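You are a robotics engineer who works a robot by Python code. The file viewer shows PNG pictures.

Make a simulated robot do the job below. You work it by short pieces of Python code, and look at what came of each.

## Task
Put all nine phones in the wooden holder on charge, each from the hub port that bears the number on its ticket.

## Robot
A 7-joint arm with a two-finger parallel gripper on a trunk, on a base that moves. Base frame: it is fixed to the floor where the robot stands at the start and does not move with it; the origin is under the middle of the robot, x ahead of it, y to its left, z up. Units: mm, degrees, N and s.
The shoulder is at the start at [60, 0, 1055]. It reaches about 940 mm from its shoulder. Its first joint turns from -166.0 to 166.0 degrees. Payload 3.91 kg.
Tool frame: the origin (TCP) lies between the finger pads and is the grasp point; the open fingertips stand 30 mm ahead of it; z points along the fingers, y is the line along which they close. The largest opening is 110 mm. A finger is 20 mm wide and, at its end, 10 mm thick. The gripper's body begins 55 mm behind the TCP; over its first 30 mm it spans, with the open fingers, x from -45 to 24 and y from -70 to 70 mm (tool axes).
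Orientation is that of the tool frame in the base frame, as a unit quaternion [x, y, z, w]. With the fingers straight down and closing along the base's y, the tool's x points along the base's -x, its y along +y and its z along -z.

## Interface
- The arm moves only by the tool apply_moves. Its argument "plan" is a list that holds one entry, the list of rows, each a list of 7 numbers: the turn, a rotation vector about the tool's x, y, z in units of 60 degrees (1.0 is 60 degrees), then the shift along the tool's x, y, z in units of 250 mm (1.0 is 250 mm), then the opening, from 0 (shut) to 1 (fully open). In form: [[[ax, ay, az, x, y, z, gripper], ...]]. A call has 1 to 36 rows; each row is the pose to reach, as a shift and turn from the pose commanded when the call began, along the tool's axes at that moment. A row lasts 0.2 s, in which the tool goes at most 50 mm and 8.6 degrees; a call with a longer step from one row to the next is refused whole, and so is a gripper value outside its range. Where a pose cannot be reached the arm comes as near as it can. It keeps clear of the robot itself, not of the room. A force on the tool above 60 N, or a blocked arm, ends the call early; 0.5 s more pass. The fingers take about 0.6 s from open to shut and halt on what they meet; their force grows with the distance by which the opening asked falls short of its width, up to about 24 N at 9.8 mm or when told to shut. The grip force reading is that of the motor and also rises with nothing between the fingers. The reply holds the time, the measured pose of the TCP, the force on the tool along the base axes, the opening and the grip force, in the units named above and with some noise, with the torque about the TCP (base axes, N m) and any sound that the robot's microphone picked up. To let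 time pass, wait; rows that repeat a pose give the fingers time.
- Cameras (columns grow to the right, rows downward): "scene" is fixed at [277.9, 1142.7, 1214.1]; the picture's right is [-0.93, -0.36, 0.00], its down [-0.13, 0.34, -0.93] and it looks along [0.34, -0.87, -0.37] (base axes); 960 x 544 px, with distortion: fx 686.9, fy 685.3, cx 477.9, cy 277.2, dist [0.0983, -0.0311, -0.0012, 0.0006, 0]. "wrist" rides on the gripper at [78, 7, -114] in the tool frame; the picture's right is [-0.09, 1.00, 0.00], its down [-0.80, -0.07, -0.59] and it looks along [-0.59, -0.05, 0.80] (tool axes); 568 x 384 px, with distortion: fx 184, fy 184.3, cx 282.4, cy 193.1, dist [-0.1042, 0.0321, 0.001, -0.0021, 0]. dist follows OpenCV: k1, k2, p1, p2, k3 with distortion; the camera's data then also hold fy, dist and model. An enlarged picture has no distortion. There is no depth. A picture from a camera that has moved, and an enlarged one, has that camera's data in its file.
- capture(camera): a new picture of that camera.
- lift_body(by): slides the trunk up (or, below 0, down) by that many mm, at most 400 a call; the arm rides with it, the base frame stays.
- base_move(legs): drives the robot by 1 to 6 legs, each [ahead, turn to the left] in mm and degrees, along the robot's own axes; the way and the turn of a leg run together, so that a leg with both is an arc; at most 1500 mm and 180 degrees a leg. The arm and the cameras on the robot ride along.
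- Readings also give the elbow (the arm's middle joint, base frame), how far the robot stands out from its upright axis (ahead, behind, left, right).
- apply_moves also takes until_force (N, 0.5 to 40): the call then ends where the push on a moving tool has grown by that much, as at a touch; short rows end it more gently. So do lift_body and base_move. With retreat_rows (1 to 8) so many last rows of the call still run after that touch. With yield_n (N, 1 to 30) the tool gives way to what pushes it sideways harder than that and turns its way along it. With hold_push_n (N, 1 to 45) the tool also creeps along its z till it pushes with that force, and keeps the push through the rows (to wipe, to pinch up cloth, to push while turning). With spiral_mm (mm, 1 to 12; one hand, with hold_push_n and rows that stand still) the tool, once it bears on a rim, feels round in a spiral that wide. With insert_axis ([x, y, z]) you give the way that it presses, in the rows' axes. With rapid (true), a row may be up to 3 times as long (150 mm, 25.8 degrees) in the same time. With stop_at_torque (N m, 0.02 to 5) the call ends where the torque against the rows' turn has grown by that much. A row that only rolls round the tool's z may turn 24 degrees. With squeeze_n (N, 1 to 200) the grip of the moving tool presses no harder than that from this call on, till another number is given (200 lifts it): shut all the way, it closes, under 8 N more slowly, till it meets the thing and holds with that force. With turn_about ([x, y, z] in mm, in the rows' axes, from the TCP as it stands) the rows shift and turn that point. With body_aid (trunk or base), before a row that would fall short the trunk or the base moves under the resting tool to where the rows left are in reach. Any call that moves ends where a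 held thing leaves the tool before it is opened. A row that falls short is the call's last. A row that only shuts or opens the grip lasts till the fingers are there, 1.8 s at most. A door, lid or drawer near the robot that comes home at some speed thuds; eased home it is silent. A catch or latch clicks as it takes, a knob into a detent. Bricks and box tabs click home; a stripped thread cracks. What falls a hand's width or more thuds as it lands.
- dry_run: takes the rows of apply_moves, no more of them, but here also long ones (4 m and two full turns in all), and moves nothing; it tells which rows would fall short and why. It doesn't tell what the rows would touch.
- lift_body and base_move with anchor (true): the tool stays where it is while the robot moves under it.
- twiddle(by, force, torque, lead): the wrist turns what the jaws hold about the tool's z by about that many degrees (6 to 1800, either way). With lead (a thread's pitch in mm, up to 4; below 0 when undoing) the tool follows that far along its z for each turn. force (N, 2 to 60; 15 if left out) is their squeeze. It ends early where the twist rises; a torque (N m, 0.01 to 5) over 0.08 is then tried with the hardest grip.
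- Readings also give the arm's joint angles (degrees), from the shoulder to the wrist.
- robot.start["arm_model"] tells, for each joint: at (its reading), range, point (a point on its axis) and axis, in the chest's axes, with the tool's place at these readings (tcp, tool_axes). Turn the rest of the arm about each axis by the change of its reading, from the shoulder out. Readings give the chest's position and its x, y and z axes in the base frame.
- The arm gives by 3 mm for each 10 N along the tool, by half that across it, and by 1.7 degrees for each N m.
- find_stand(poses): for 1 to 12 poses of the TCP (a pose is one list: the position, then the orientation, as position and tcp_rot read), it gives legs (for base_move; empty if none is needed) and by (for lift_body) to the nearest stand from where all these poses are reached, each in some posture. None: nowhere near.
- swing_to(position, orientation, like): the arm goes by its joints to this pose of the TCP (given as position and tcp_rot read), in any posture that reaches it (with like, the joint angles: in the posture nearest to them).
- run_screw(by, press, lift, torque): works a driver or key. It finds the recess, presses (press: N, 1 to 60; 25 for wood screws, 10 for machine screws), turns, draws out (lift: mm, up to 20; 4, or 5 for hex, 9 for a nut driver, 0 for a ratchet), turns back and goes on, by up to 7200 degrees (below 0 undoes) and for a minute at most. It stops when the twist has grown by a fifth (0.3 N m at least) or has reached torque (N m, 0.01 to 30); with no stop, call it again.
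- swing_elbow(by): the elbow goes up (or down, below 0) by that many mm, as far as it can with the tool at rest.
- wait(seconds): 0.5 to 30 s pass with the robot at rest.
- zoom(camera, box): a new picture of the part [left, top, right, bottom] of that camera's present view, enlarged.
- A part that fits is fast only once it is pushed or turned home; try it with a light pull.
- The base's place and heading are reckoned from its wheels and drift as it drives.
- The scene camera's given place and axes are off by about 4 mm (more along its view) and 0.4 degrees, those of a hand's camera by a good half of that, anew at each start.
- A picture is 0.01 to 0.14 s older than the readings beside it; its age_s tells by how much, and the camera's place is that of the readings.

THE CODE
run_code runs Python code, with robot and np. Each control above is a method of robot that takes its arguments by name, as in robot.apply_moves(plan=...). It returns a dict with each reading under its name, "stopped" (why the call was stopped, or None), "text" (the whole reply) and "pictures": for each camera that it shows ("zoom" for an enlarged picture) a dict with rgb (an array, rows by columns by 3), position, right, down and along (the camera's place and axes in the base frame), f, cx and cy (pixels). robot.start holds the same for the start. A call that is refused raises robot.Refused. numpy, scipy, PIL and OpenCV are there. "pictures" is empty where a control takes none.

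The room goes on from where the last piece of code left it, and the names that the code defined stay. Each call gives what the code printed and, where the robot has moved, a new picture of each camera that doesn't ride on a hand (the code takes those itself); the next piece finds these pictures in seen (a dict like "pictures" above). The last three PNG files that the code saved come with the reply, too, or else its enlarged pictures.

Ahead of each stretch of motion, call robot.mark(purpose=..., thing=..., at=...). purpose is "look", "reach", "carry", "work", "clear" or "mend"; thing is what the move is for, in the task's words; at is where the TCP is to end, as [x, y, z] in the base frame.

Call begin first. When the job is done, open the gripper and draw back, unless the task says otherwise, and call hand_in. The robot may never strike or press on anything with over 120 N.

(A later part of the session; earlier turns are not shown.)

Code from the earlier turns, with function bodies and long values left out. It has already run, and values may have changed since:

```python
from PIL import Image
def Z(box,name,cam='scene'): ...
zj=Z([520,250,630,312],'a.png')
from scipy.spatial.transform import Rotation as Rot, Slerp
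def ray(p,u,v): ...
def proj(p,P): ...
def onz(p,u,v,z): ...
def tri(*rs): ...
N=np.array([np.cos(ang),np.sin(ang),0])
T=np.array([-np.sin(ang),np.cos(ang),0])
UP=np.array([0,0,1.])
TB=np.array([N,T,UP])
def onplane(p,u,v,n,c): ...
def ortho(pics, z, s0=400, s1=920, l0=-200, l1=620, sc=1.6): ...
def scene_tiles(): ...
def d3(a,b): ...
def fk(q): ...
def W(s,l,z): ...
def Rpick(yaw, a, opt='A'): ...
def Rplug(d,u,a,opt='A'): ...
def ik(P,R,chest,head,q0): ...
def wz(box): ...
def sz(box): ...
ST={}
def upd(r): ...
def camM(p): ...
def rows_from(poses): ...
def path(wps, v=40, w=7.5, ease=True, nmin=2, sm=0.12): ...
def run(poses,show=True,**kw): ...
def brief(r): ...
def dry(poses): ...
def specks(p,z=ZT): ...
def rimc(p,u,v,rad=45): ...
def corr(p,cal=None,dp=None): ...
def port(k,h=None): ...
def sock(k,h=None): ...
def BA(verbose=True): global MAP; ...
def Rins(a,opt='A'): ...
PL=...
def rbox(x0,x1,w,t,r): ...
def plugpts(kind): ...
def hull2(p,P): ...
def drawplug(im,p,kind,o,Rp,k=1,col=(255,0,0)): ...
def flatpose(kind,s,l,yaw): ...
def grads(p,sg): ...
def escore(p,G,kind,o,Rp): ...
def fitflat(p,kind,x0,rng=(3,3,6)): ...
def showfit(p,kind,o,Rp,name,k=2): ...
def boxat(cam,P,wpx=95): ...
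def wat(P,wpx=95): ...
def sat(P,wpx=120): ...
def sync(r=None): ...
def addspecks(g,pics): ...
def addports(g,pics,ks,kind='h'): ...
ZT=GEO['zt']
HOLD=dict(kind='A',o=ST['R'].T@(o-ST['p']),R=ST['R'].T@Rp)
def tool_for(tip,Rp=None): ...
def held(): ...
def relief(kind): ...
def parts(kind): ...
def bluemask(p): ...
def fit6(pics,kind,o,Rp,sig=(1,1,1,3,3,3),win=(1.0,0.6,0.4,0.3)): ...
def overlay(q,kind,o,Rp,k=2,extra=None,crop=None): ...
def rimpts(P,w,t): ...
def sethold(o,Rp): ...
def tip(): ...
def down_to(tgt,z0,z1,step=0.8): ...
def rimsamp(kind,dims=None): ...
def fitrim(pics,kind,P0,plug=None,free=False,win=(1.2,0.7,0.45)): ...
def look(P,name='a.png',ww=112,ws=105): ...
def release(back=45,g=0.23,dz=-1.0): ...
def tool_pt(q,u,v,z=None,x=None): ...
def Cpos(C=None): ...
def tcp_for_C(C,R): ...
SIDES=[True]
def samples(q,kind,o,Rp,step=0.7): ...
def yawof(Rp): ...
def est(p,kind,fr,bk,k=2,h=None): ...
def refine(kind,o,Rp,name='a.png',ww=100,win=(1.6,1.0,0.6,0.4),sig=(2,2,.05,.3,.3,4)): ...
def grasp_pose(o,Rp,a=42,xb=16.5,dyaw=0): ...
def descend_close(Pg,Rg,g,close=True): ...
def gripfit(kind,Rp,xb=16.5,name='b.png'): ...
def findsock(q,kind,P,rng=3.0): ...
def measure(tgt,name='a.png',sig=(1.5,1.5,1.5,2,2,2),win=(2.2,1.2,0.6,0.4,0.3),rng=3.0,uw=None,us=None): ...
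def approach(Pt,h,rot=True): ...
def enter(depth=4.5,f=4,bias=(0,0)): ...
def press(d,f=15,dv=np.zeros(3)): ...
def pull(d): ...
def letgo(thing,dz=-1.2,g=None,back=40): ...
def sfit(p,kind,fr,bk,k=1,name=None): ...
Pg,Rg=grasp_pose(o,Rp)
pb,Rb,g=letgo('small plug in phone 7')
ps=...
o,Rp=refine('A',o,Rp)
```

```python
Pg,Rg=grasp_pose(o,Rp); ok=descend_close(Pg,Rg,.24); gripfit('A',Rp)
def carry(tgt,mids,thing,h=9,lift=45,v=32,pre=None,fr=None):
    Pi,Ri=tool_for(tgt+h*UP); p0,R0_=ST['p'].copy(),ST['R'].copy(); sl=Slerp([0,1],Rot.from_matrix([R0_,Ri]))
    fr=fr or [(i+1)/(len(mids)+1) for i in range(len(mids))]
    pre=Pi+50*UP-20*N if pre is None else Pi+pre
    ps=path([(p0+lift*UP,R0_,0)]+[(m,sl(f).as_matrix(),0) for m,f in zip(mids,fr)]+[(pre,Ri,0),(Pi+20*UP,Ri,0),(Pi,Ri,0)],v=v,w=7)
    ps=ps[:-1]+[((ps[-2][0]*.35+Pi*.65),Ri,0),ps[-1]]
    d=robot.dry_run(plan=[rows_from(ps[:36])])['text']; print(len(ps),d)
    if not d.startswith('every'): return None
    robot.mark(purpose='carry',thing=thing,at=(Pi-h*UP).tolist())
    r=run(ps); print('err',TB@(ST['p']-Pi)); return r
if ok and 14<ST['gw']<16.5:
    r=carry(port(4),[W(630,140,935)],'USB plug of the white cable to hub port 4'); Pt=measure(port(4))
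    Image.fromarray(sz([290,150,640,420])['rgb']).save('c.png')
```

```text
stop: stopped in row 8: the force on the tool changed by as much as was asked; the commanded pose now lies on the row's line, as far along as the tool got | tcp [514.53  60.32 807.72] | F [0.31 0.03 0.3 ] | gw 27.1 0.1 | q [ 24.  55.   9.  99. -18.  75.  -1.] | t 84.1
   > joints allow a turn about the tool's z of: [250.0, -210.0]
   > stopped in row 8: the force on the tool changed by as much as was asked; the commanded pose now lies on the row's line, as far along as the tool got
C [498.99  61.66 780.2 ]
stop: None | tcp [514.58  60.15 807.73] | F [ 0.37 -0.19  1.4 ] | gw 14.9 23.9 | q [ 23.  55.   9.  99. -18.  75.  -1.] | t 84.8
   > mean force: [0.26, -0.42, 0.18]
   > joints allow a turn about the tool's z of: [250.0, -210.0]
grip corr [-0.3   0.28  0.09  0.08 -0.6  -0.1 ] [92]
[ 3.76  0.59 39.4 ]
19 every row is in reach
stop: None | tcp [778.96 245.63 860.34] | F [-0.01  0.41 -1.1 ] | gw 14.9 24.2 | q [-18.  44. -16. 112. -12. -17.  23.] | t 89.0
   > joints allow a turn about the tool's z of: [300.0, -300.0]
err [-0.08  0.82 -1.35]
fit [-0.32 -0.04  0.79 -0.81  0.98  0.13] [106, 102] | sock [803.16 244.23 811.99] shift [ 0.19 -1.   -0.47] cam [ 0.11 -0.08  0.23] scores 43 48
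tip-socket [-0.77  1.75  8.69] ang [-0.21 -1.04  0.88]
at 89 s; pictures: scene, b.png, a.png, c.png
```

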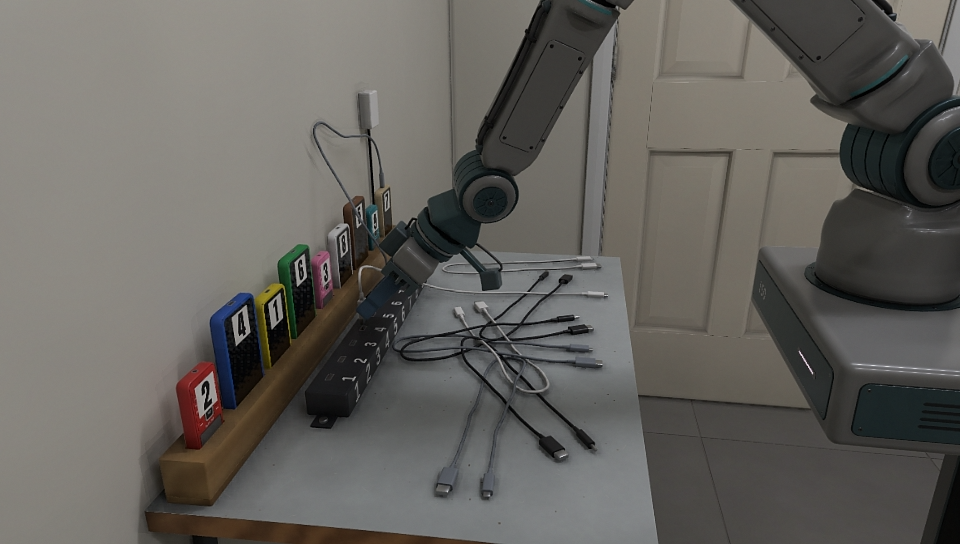

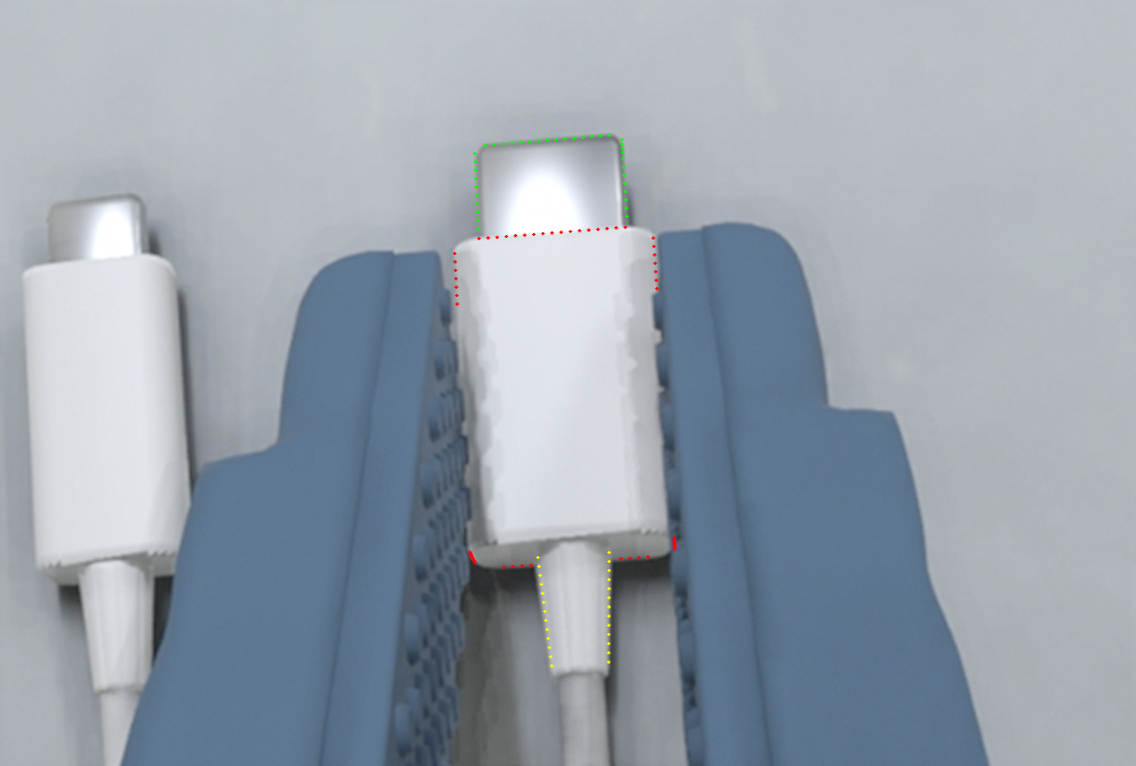

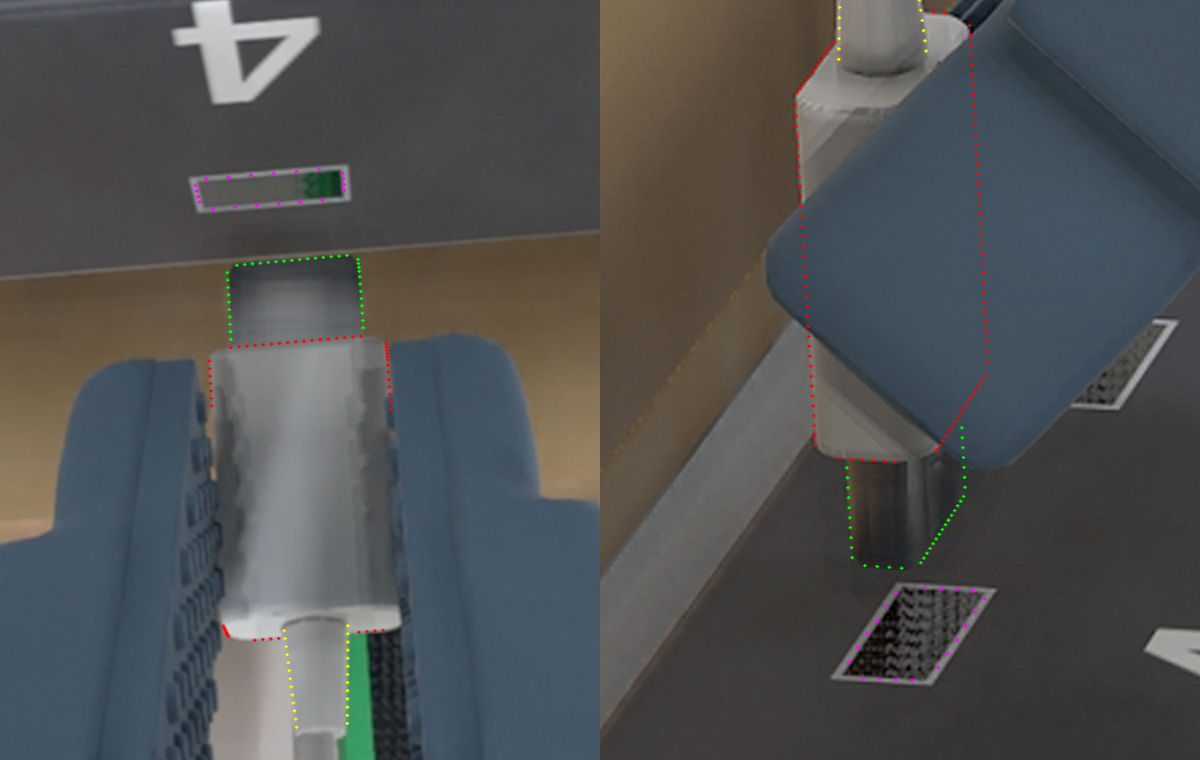

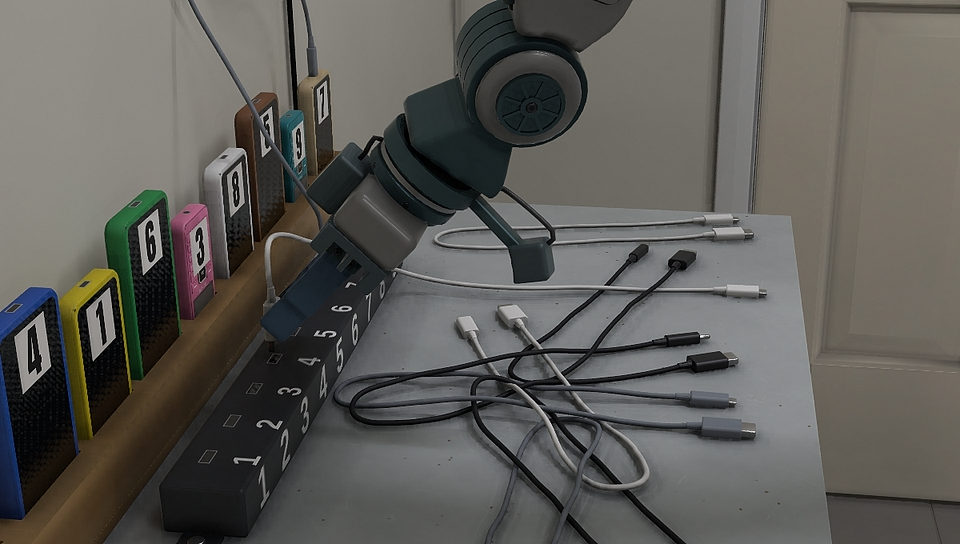

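```python
def align_enter(Pt,tgt,h,thing,depth):
    robot.mark(purpose='work',thing=thing,at=tool_for(Pt-PL[HOLD['kind']]['ml']*UP)[0].tolist())
    approach(Pt,h); Pt=measure(tgt,'a.png'); e=ST['meas']['e']
    if np.hypot(e[0],e[1])<1.3:
        enter(depth); look(tgt+12*UP,'b.png',ws=95)
    return Pt
Pt=align_enter(Pt,port(4),6,'USB plug into hub port 4',6)
```

```text
stop: None | tcp [779.43 245.27 858.92] | F [-0.17 -0.27 -0.3 ] | gw 14.9 24.2 | q [-17.  44. -15. 111. -13. -16.  24.] | t 89.9
   > joints allow a turn about the tool's z of: [300.0, -310.0]
fit [-0.18 -0.02  0.31 -0.28 -0.1   0.19] [103, 101] | sock [802.78 245.36 812.64] shift [-0.18  0.13  0.18] cam [ 0.12 -0.08  0.25] scores 41 44
tip-socket [-0.86  0.34  6.46] ang [-0.02 -0.05  0.75]
stop: stopped in row 9: the force on the tool changed by as much as was asked; the commanded pose now lies on the row's line, as far along as the tool got | tcp [779.97 243.09 853.1 ] | F [-0.05 -0.19  1.1 ] | gw 14.9 24.3 | q [-17.  45. -15. 111. -12. -17.  24.] | t 92.2
   > joints allow a turn about the tool's z of: [300.0, -310.0]
   > stopped in row 9: the force on the tool changed by as much as was asked; the commanded pose now lies on the row's line, as far along as the tool got
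moved [ 0.55 -2.18 -5.82] h was 6.4581847171562
at 92 s; pictures: scene, a.png, b.png
```

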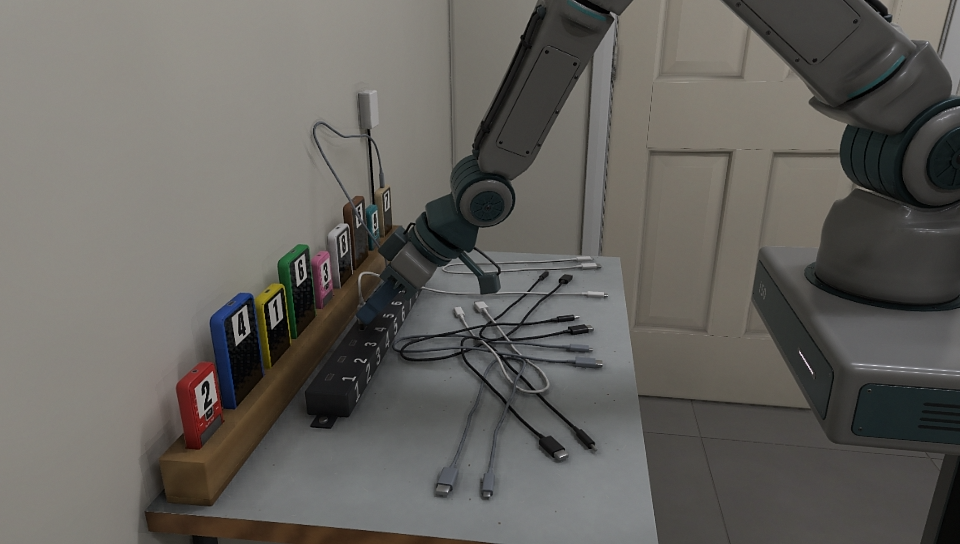

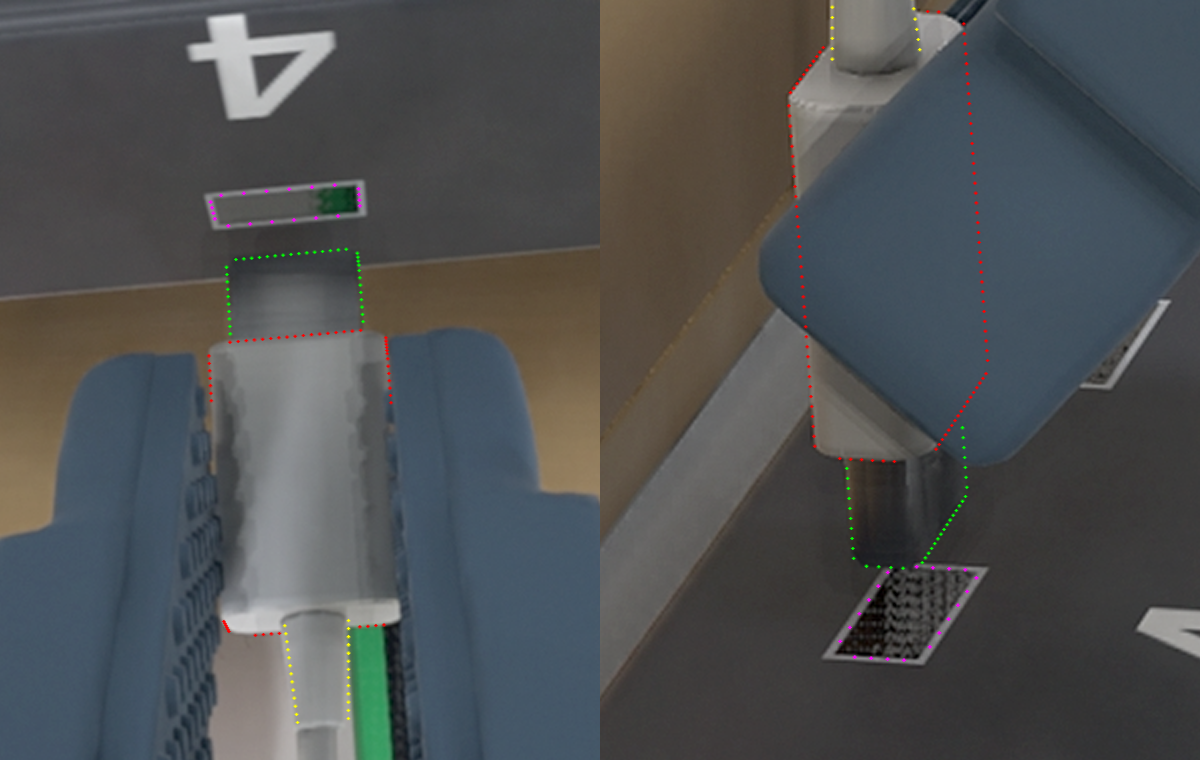

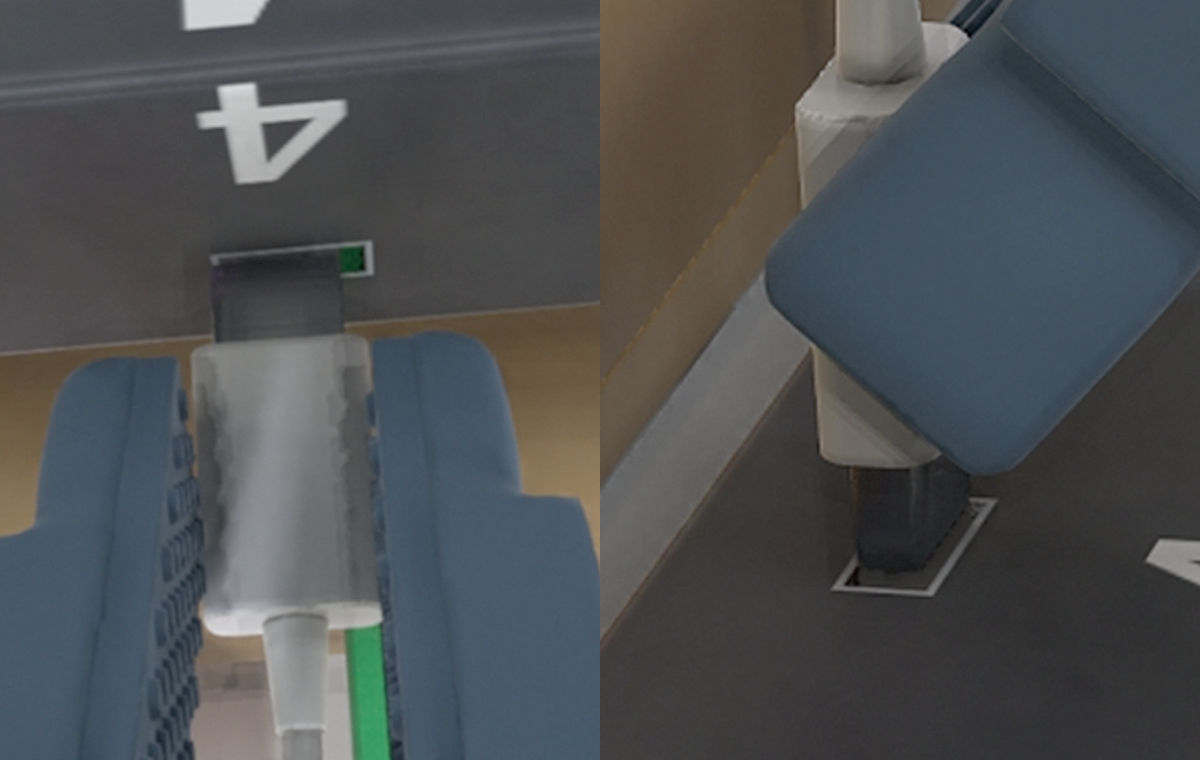

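```python
def slide_in(ds,dl,depth=4.5,f=5.5):
    p0,R0_=ST['p'].copy(),ST['R'].copy(); dv=ds*N+dl*T; n=max(2,int(np.ceil(np.hypot(ds,dl)/0.45)))
    ps=[(p0+dv*(i+1)/n-0.12*i*UP,R0_,0) for i in range(n)]+[(p0+dv-z*UP,R0_,0) for z in np.arange(0.12*n+0.3,depth,0.7)]
    r=run(ps,until_force=f); print('moved',TB@(ST['p']-p0)); return r
r=slide_in(-0.2,1.55,6); look(port(4)+12*UP,'b.png',ws=95)
```

```text
stop: stopped in row 4: the force on the tool changed by as much as was asked; the commanded pose now lies on the row's line, as far along as the tool got | tcp [778.5  243.97 853.25] | F [0.5 0.4 0.2] | gw 14.9 24.4 | q [-17.  45. -15. 111. -12. -16.  24.] | t 93.6
   > joints allow a turn about the tool's z of: [300.0, -310.0]
   > stopped in row 4: the force on the tool changed by as much as was asked; the commanded pose now lies on the row's line, as far along as the tool got
moved [-1.48  0.88  0.15]
at 94 s; pictures: scene, b.png
```

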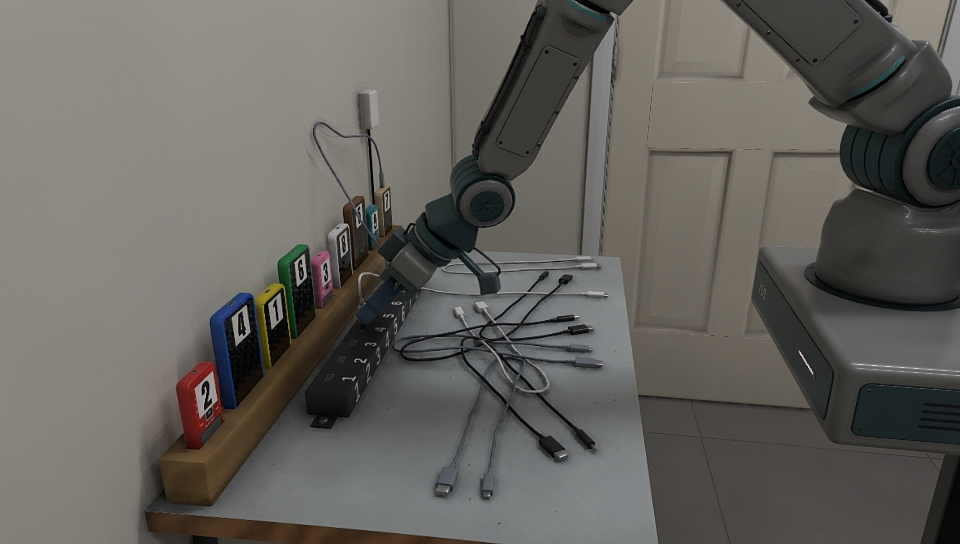

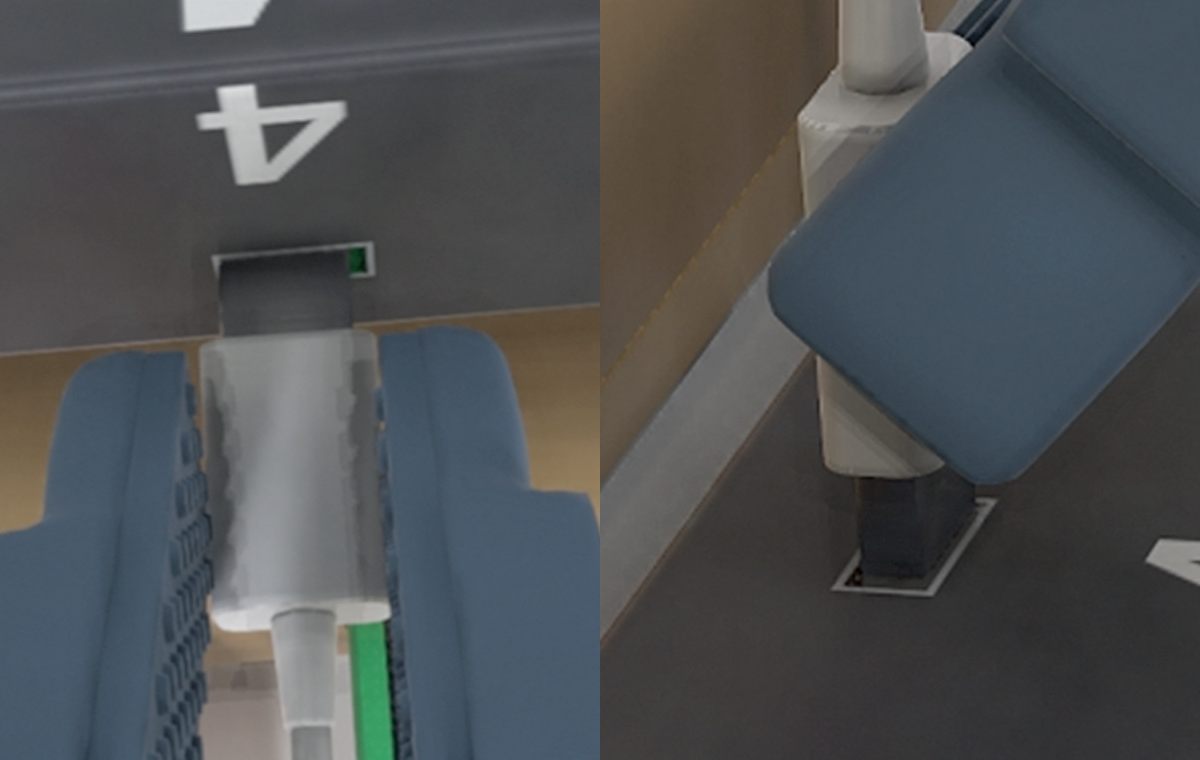

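```python
p0,R0_=ST['p'].copy(),ST['R'].copy(); dv=0.85*T
r=run([(p0+dv+0.2*UP,R0_,0),(p0+dv+0.1*UP,R0_,0)]+[(p0+dv-z*UP,R0_,0) for z in np.arange(0.5,6,0.7)],until_force=6); print(TB@(ST['p']-p0)); look(port(4)+12*UP,'b.png',ws=95)
```

```text
stop: stopped in row 10: the force on the tool changed by as much as was asked; the commanded pose now lies on the row's line, as far along as the tool got | tcp [780.74 244.88 849.47] | F [-0.8  -0.33  0.9 ] | gw 14.9 24.4 | q [-18.  45. -15. 111. -12. -17.  24.] | t 96.4
   > joints allow a turn about the tool's z of: [300.0, -310.0]
   > stopped in row 10: the force on the tool changed by as much as was asked; the commanded pose now lies on the row's line, as far along as the tool got
[ 2.25  0.91 -3.77]
at 96 s; pictures: scene, b.png
```

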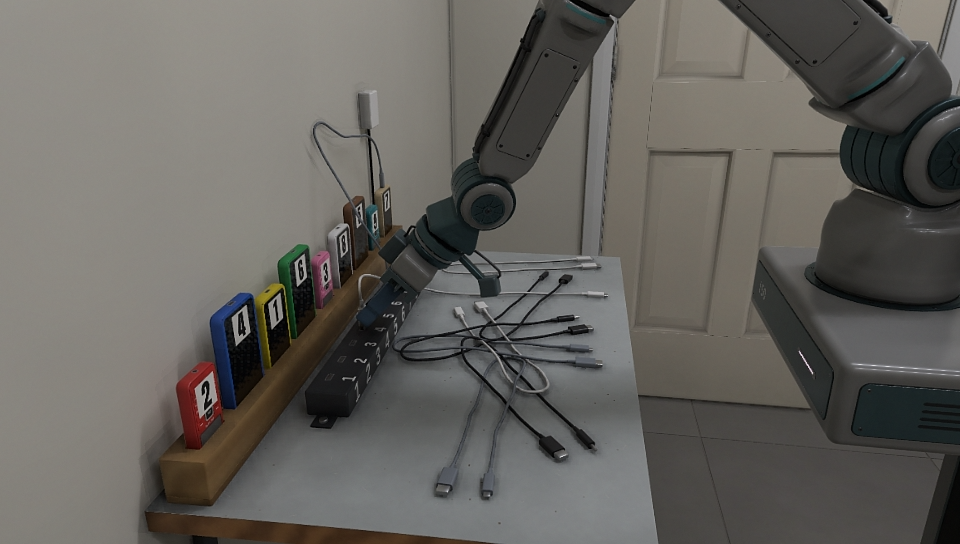

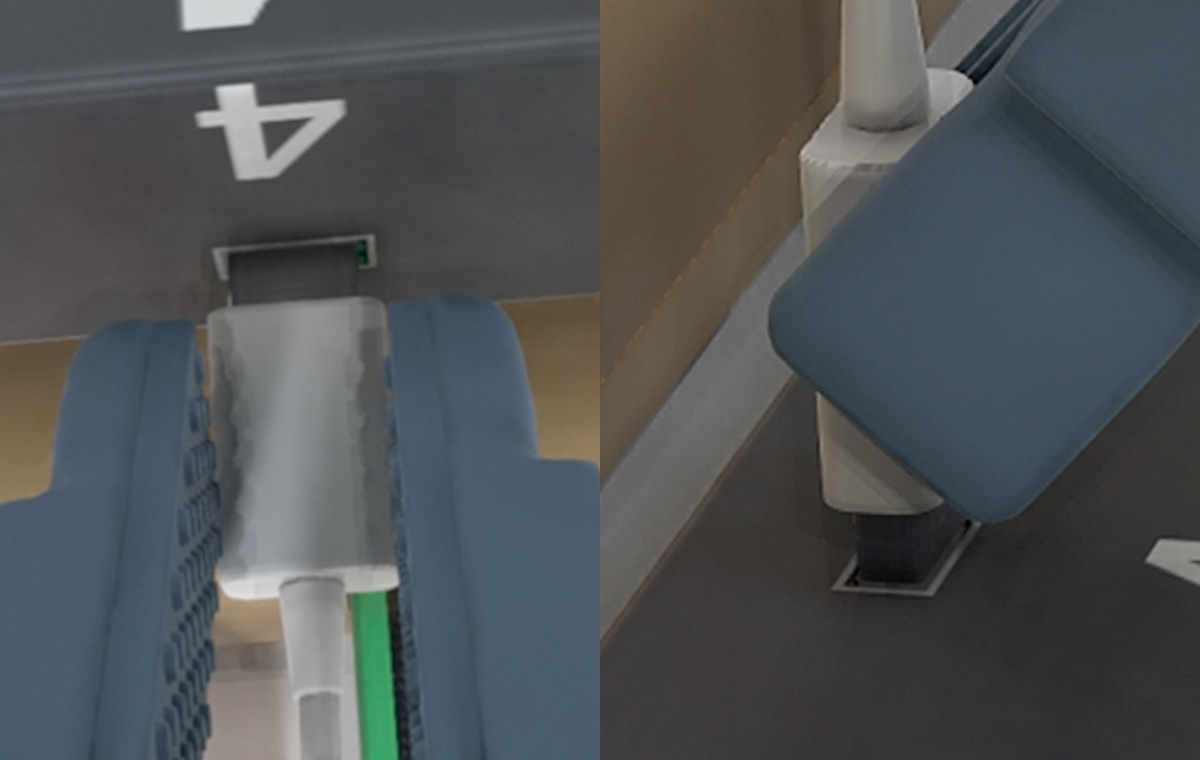

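```python
def seat(tgt,d,pl,f=18):
    r=press(d,f)
    if 'snap' in r['text'] or 'click' in r['text']:
        if r['stopped']: pl=1.3
        pull(pl)
    look(tgt+12*UP,'b.png',ws=95); return r
r=seat(port(4),11,6.2)
Image.fromarray(sz([330,220,640,400])['rgb']).save('c.png')
```

```text
stop: None | tcp [780.42 245.59 844.67] | F [-3.95  1.54  8.6 ] | gw 14.9 23.8 | q [-17.  46. -15. 110. -11. -18.  23.] | t 98.9
   > joints allow a turn about the tool's z of: [300.0, -310.0]
   > heard: snap
moved [-0.32  0.71 -4.81]
stop: None | tcp [780.45 244.19 844.21] | F [-2.07  0.79 -4.2 ] | gw 14.9 24.2 | q [-17.  46. -15. 110. -12. -16.  24.] | t 100.0
   > mean force: [-3.17, -0.2, -4.79]
   > joints allow a turn about the tool's z of: [300.0, -310.0]
moved [ 0.03 -1.4  -0.45]
at 100 s; pictures: scene, b.png, c.png
```

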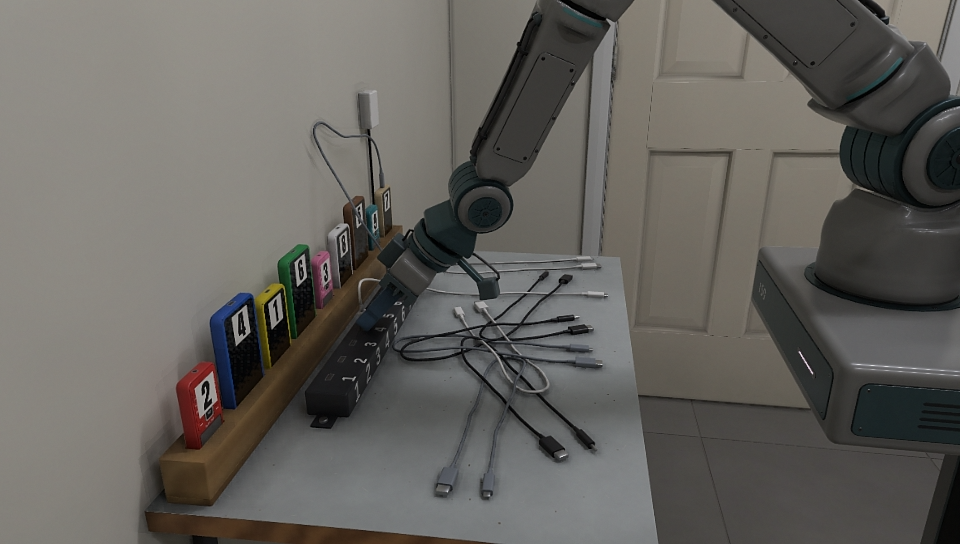

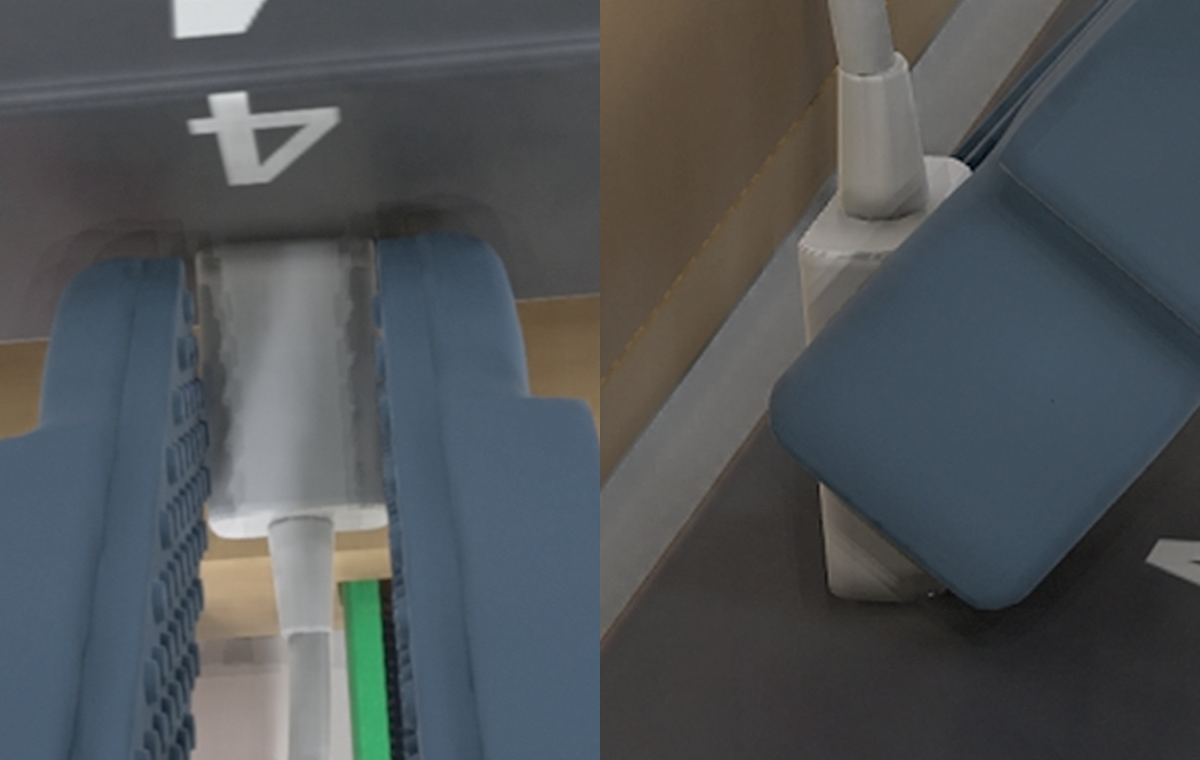

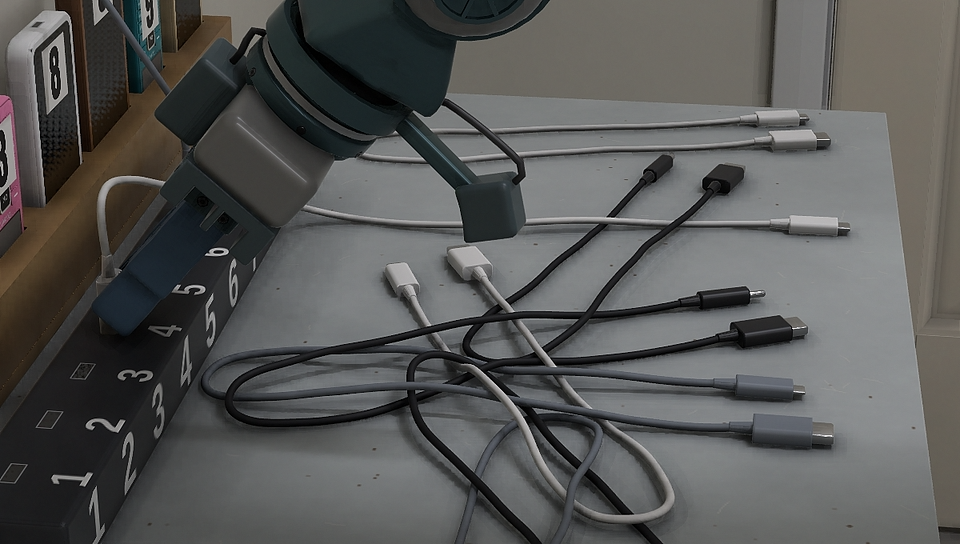

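```python
pb,Rb,g=letgo('USB plug in hub port 4',dz=-1.5)
Rv=Rpick(180,90); Pv=W(622,22,ZT+30+35)
ps=path([(pb,Rb,g),(W(690,170,930),Slerp([0,1],Rot.from_matrix([Rb,Rv]))(.35).as_matrix(),.18),(Pv+45*UP+15*T,Rv,.15),(Pv,Rv,.15)]); print(len(ps)); dry(ps)
robot.mark(purpose='reach',thing='white cable for phone 4, beyond the black cable',at=(Pv-35*UP).tolist())
r=run(ps)
def wtiles(us=(60,170,280,390),vs=(0,70,140),w=120): return [corr(wz([u,v,u+w,v+w*384/568])) for v in vs for u in us]
tl=wtiles(); Image.fromarray(ortho(tl,ZT+4,450,700,-130,200,3.6)).save('a.png')
Image.fromarray(sz([370,230,640,350])['rgb']).save('b.png')
```

```text
11
every row is in reach
stop: None | tcp [619.51  23.02 843.35] | F [0.17 0.27 0.5 ] | gw 16.7 0.0 | q [ 37.  41.  20. 109. -23.  34.  -3.] | t 103.7
   > joints allow a turn about the tool's z of: [250.0, -200.0]
at 104 s; pictures: scene, a.png, b.png
```

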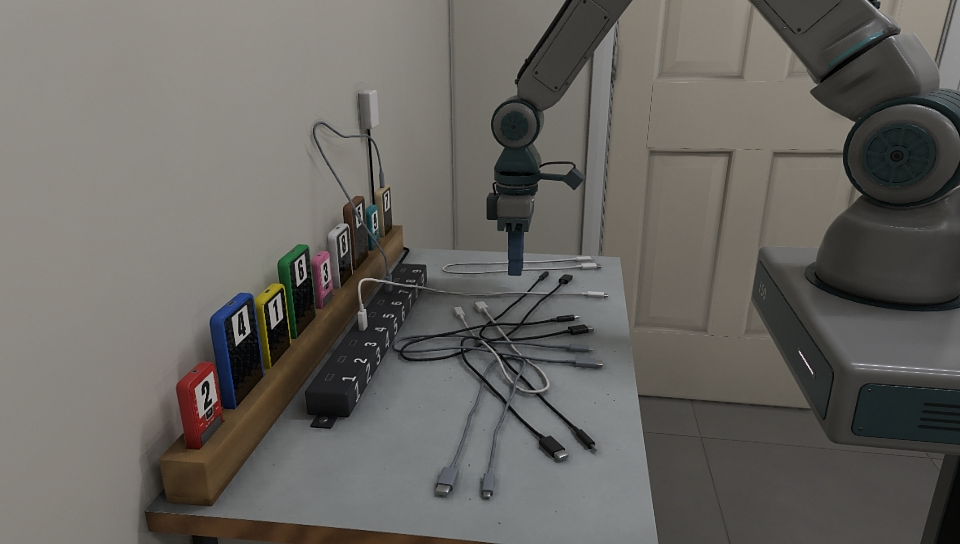

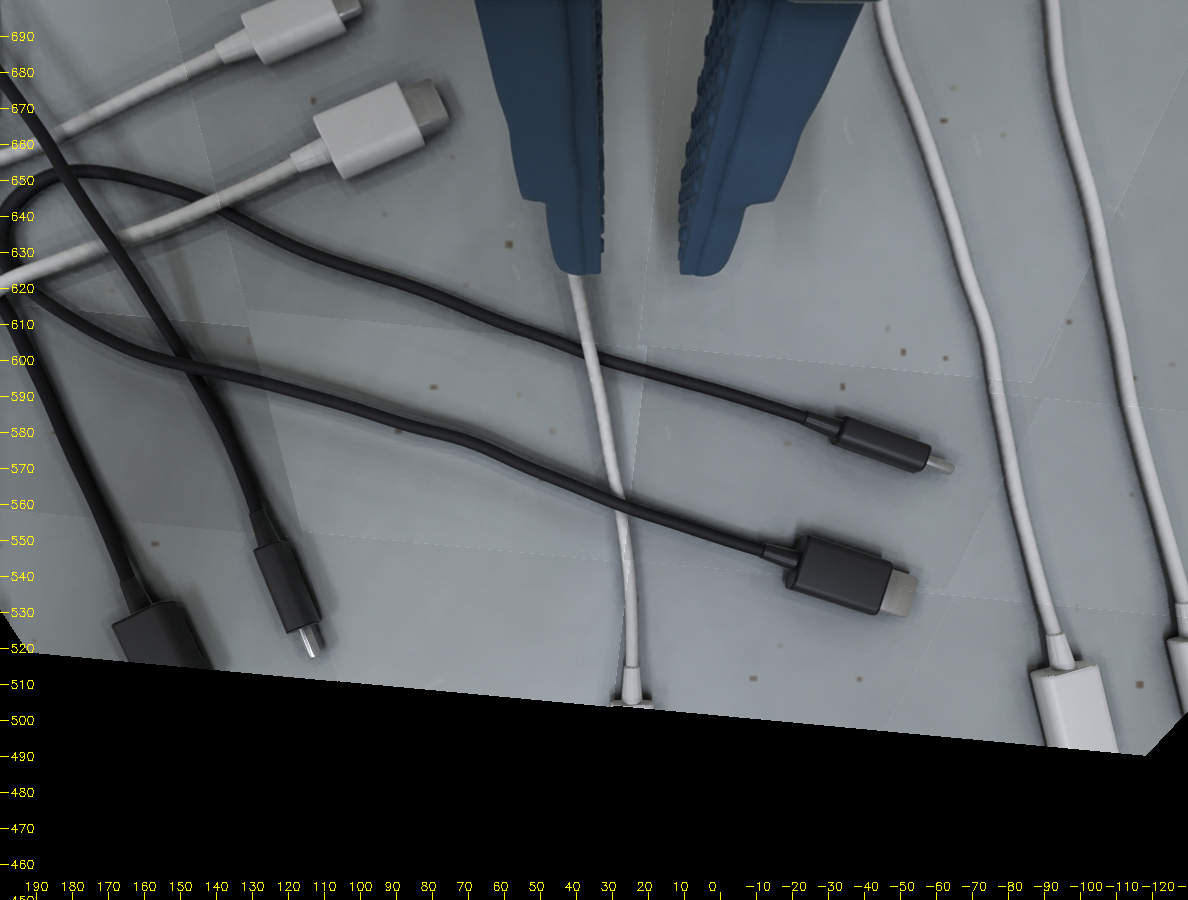

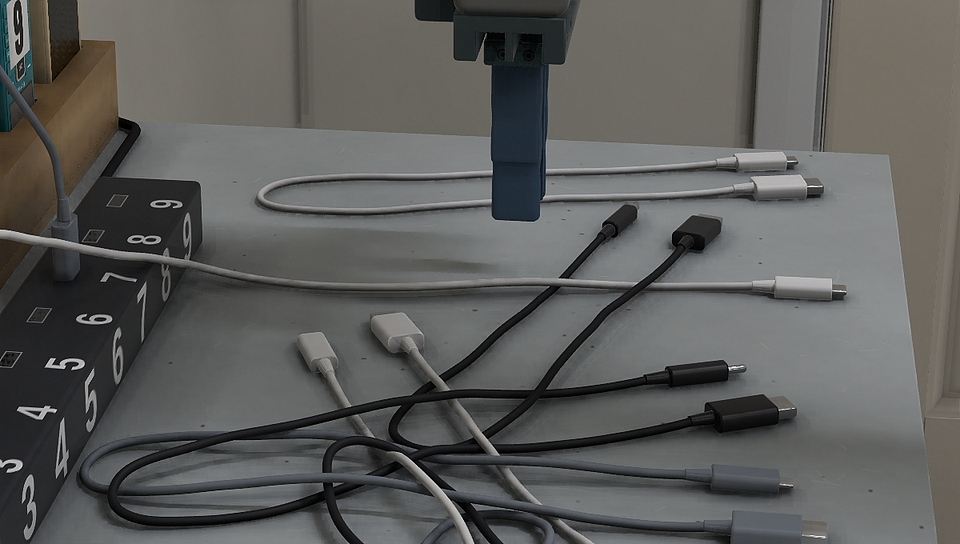

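```python
qs=corr(sz([370,230,640,350])); 
for s_ in (605,625):
    print([(z,proj(qs,W(s_,35.5 if s_==605 else 39.3,ZT+z)).round(0)) for z in (4,8,12)])
Rv=Rpick(190,90); CT=np.array([0,0.85,30.]); Pv=W(626,38.5,ZT+2.0)-Rv@CT
r=run(path([(Pv+22*UP,Rv,.17),(Pv,Rv,.17)],v=12,w=5))
p0=ST['p'].copy(); R0_=ST['R'].copy(); dd=np.cos(np.radians(5))*N+np.sin(np.radians(5))*T
r=run([(p0,R0_,0)]*3,squeeze_n=10)
robot.mark(purpose='work',thing='draw the white plug out from under the black cable',at=(p0+106*dd+10*UP).tolist())
r=run(path([(p0+15*dd+3*UP,R0_,0),(p0+106*dd+10*UP,R0_,0)],v=14))
tl=wtiles(); Image.fromarray(ortho(tl,ZT+4,520,770,-130,200,3.6)).save('a.png')
Image.fromarray(sz([370,230,640,350])['rgb']).save('b.png')
```

```text
[(4, array([547., 285.])), (8, array([547., 276.])), (12, array([547., 268.]))]
[(4, array([501., 286.])), (8, array([502., 277.])), (12, array([502., 269.]))]
stop: None | tcp [628.23  36.59 814.34] | F [-0.61  0.04 -0.1 ] | gw 18.5 0.0 | q [ 35.  45.  20. 108. -27.  31.  -8.] | t 105.5
   > joints allow a turn about the tool's z of: [250.0, -190.0]
stop: None | tcp [628.4   36.65 814.61] | F [ 0.46 -0.21  0.7 ] | gw 2.9 10.8 | q [ 35.  45.  20. 108. -27.  31.  -8.] | t 107.1
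   > mean force: [0.03, 0.13, -0.03]
   > joints allow a turn about the tool's z of: [250.0, -190.0]
stop: None | tcp [734.05  47.25 824.75] | F [-0.17 -0.27  0.5 ] | gw 2.9 10.1 | q [ 30.  54.  22.  86. -25.  45.  -8.] | t 109.5
   > joints allow a turn about the tool's z of: [240.0, -190.0]
at 110 s; pictures: scene, a.png, b.png
```

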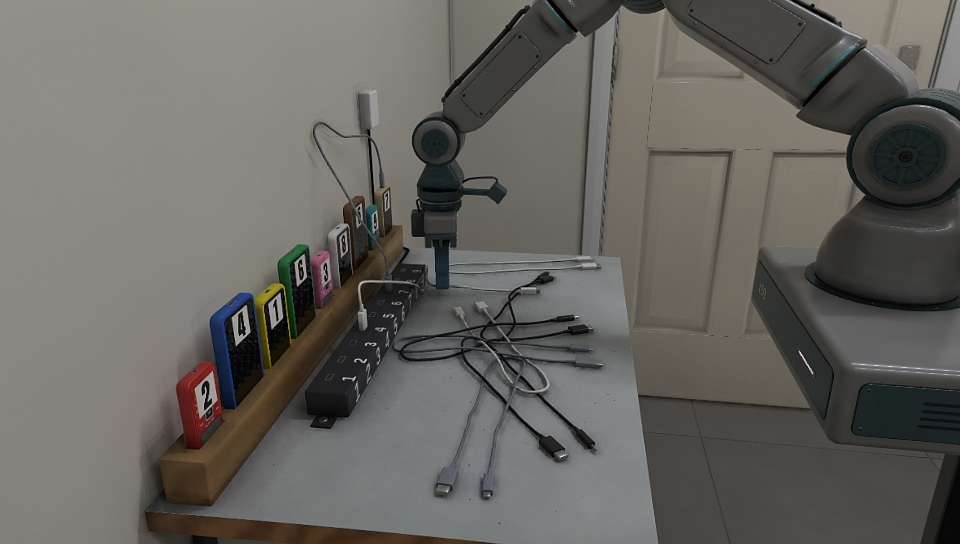

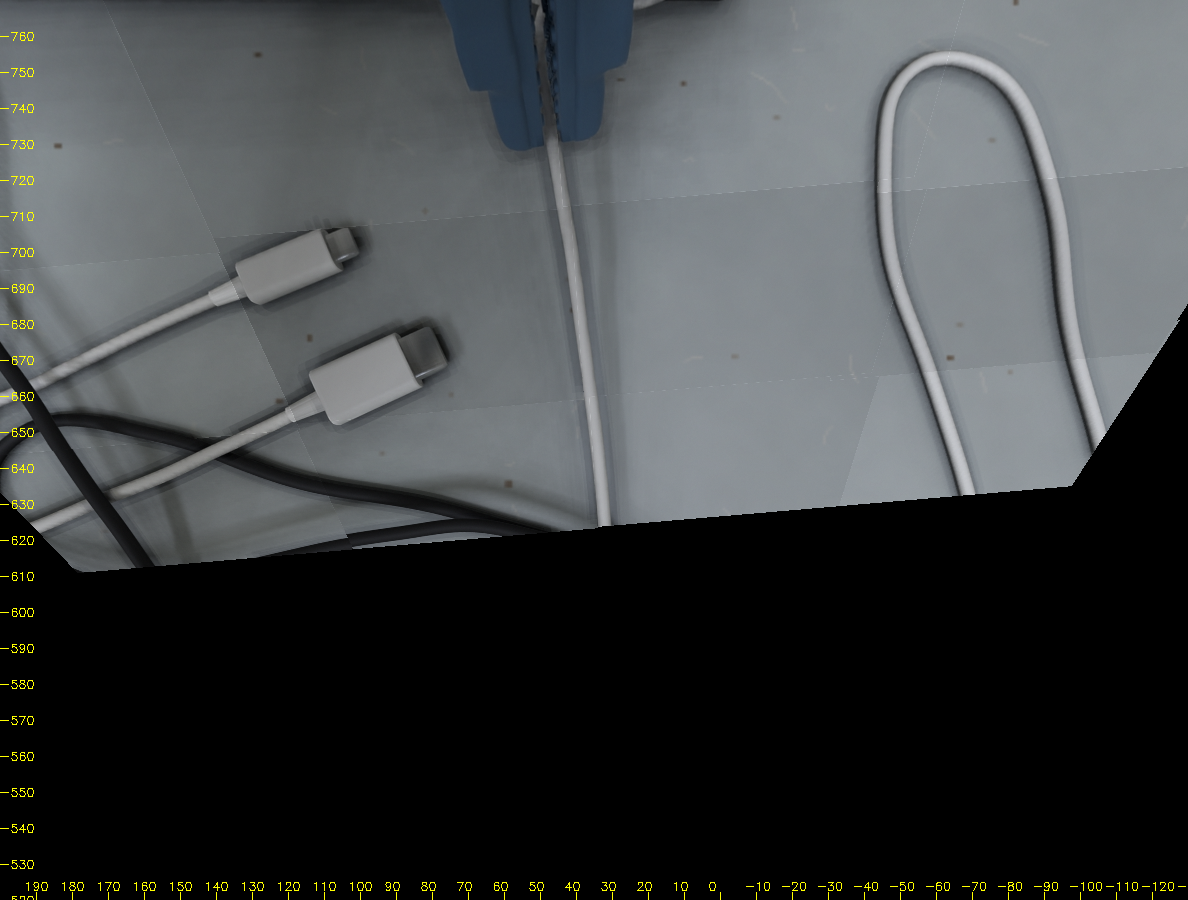

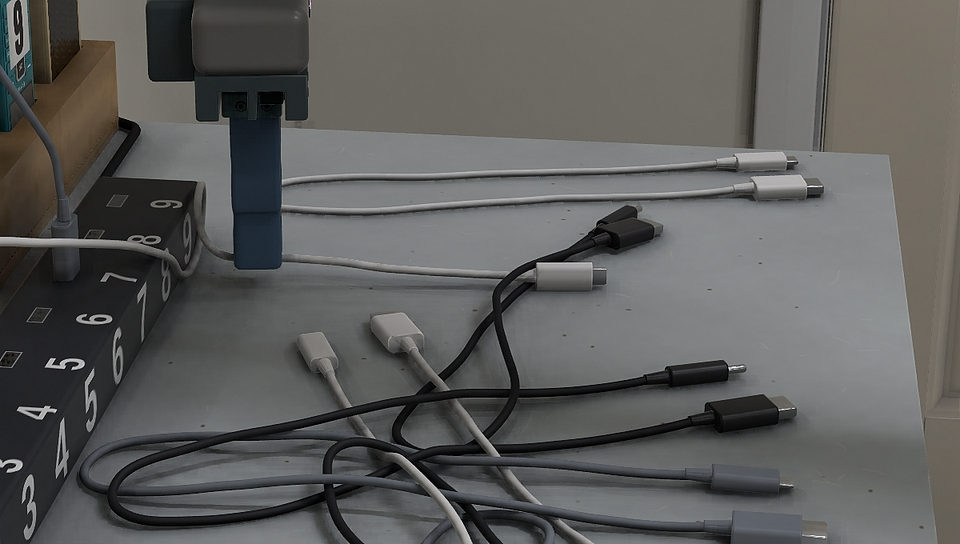

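```python
p0=ST['p'].copy(); R0_=ST['R'].copy(); C0=p0+R0_@CT
R1=Rpick(190,128); P1=C0+125*UP-8*N-R1@CT
robot.mark(purpose='work',thing='lift the white plug free of the black cable',at=P1.tolist())
r=run(path([(P1,R1,0)],v=14,w=5))
Image.fromarray(sz([370,180,640,350])['rgb']).save('b.png')
Image.fromarray(ST['w']['rgb']).resize((1136,768),Image.LANCZOS).save('a.png')
```

```text
stop: None | tcp [707.    44.16 941.42] | F [ 0.17 -0.14 -0.2 ] | gw 2.9 10.4 | q [ 57.  36.  42. 115. -20.   4. -18.] | t 112.4
   > joints allow a turn about the tool's z of: [280.0, -200.0]
at 112 s; pictures: scene, b.png, a.png
```

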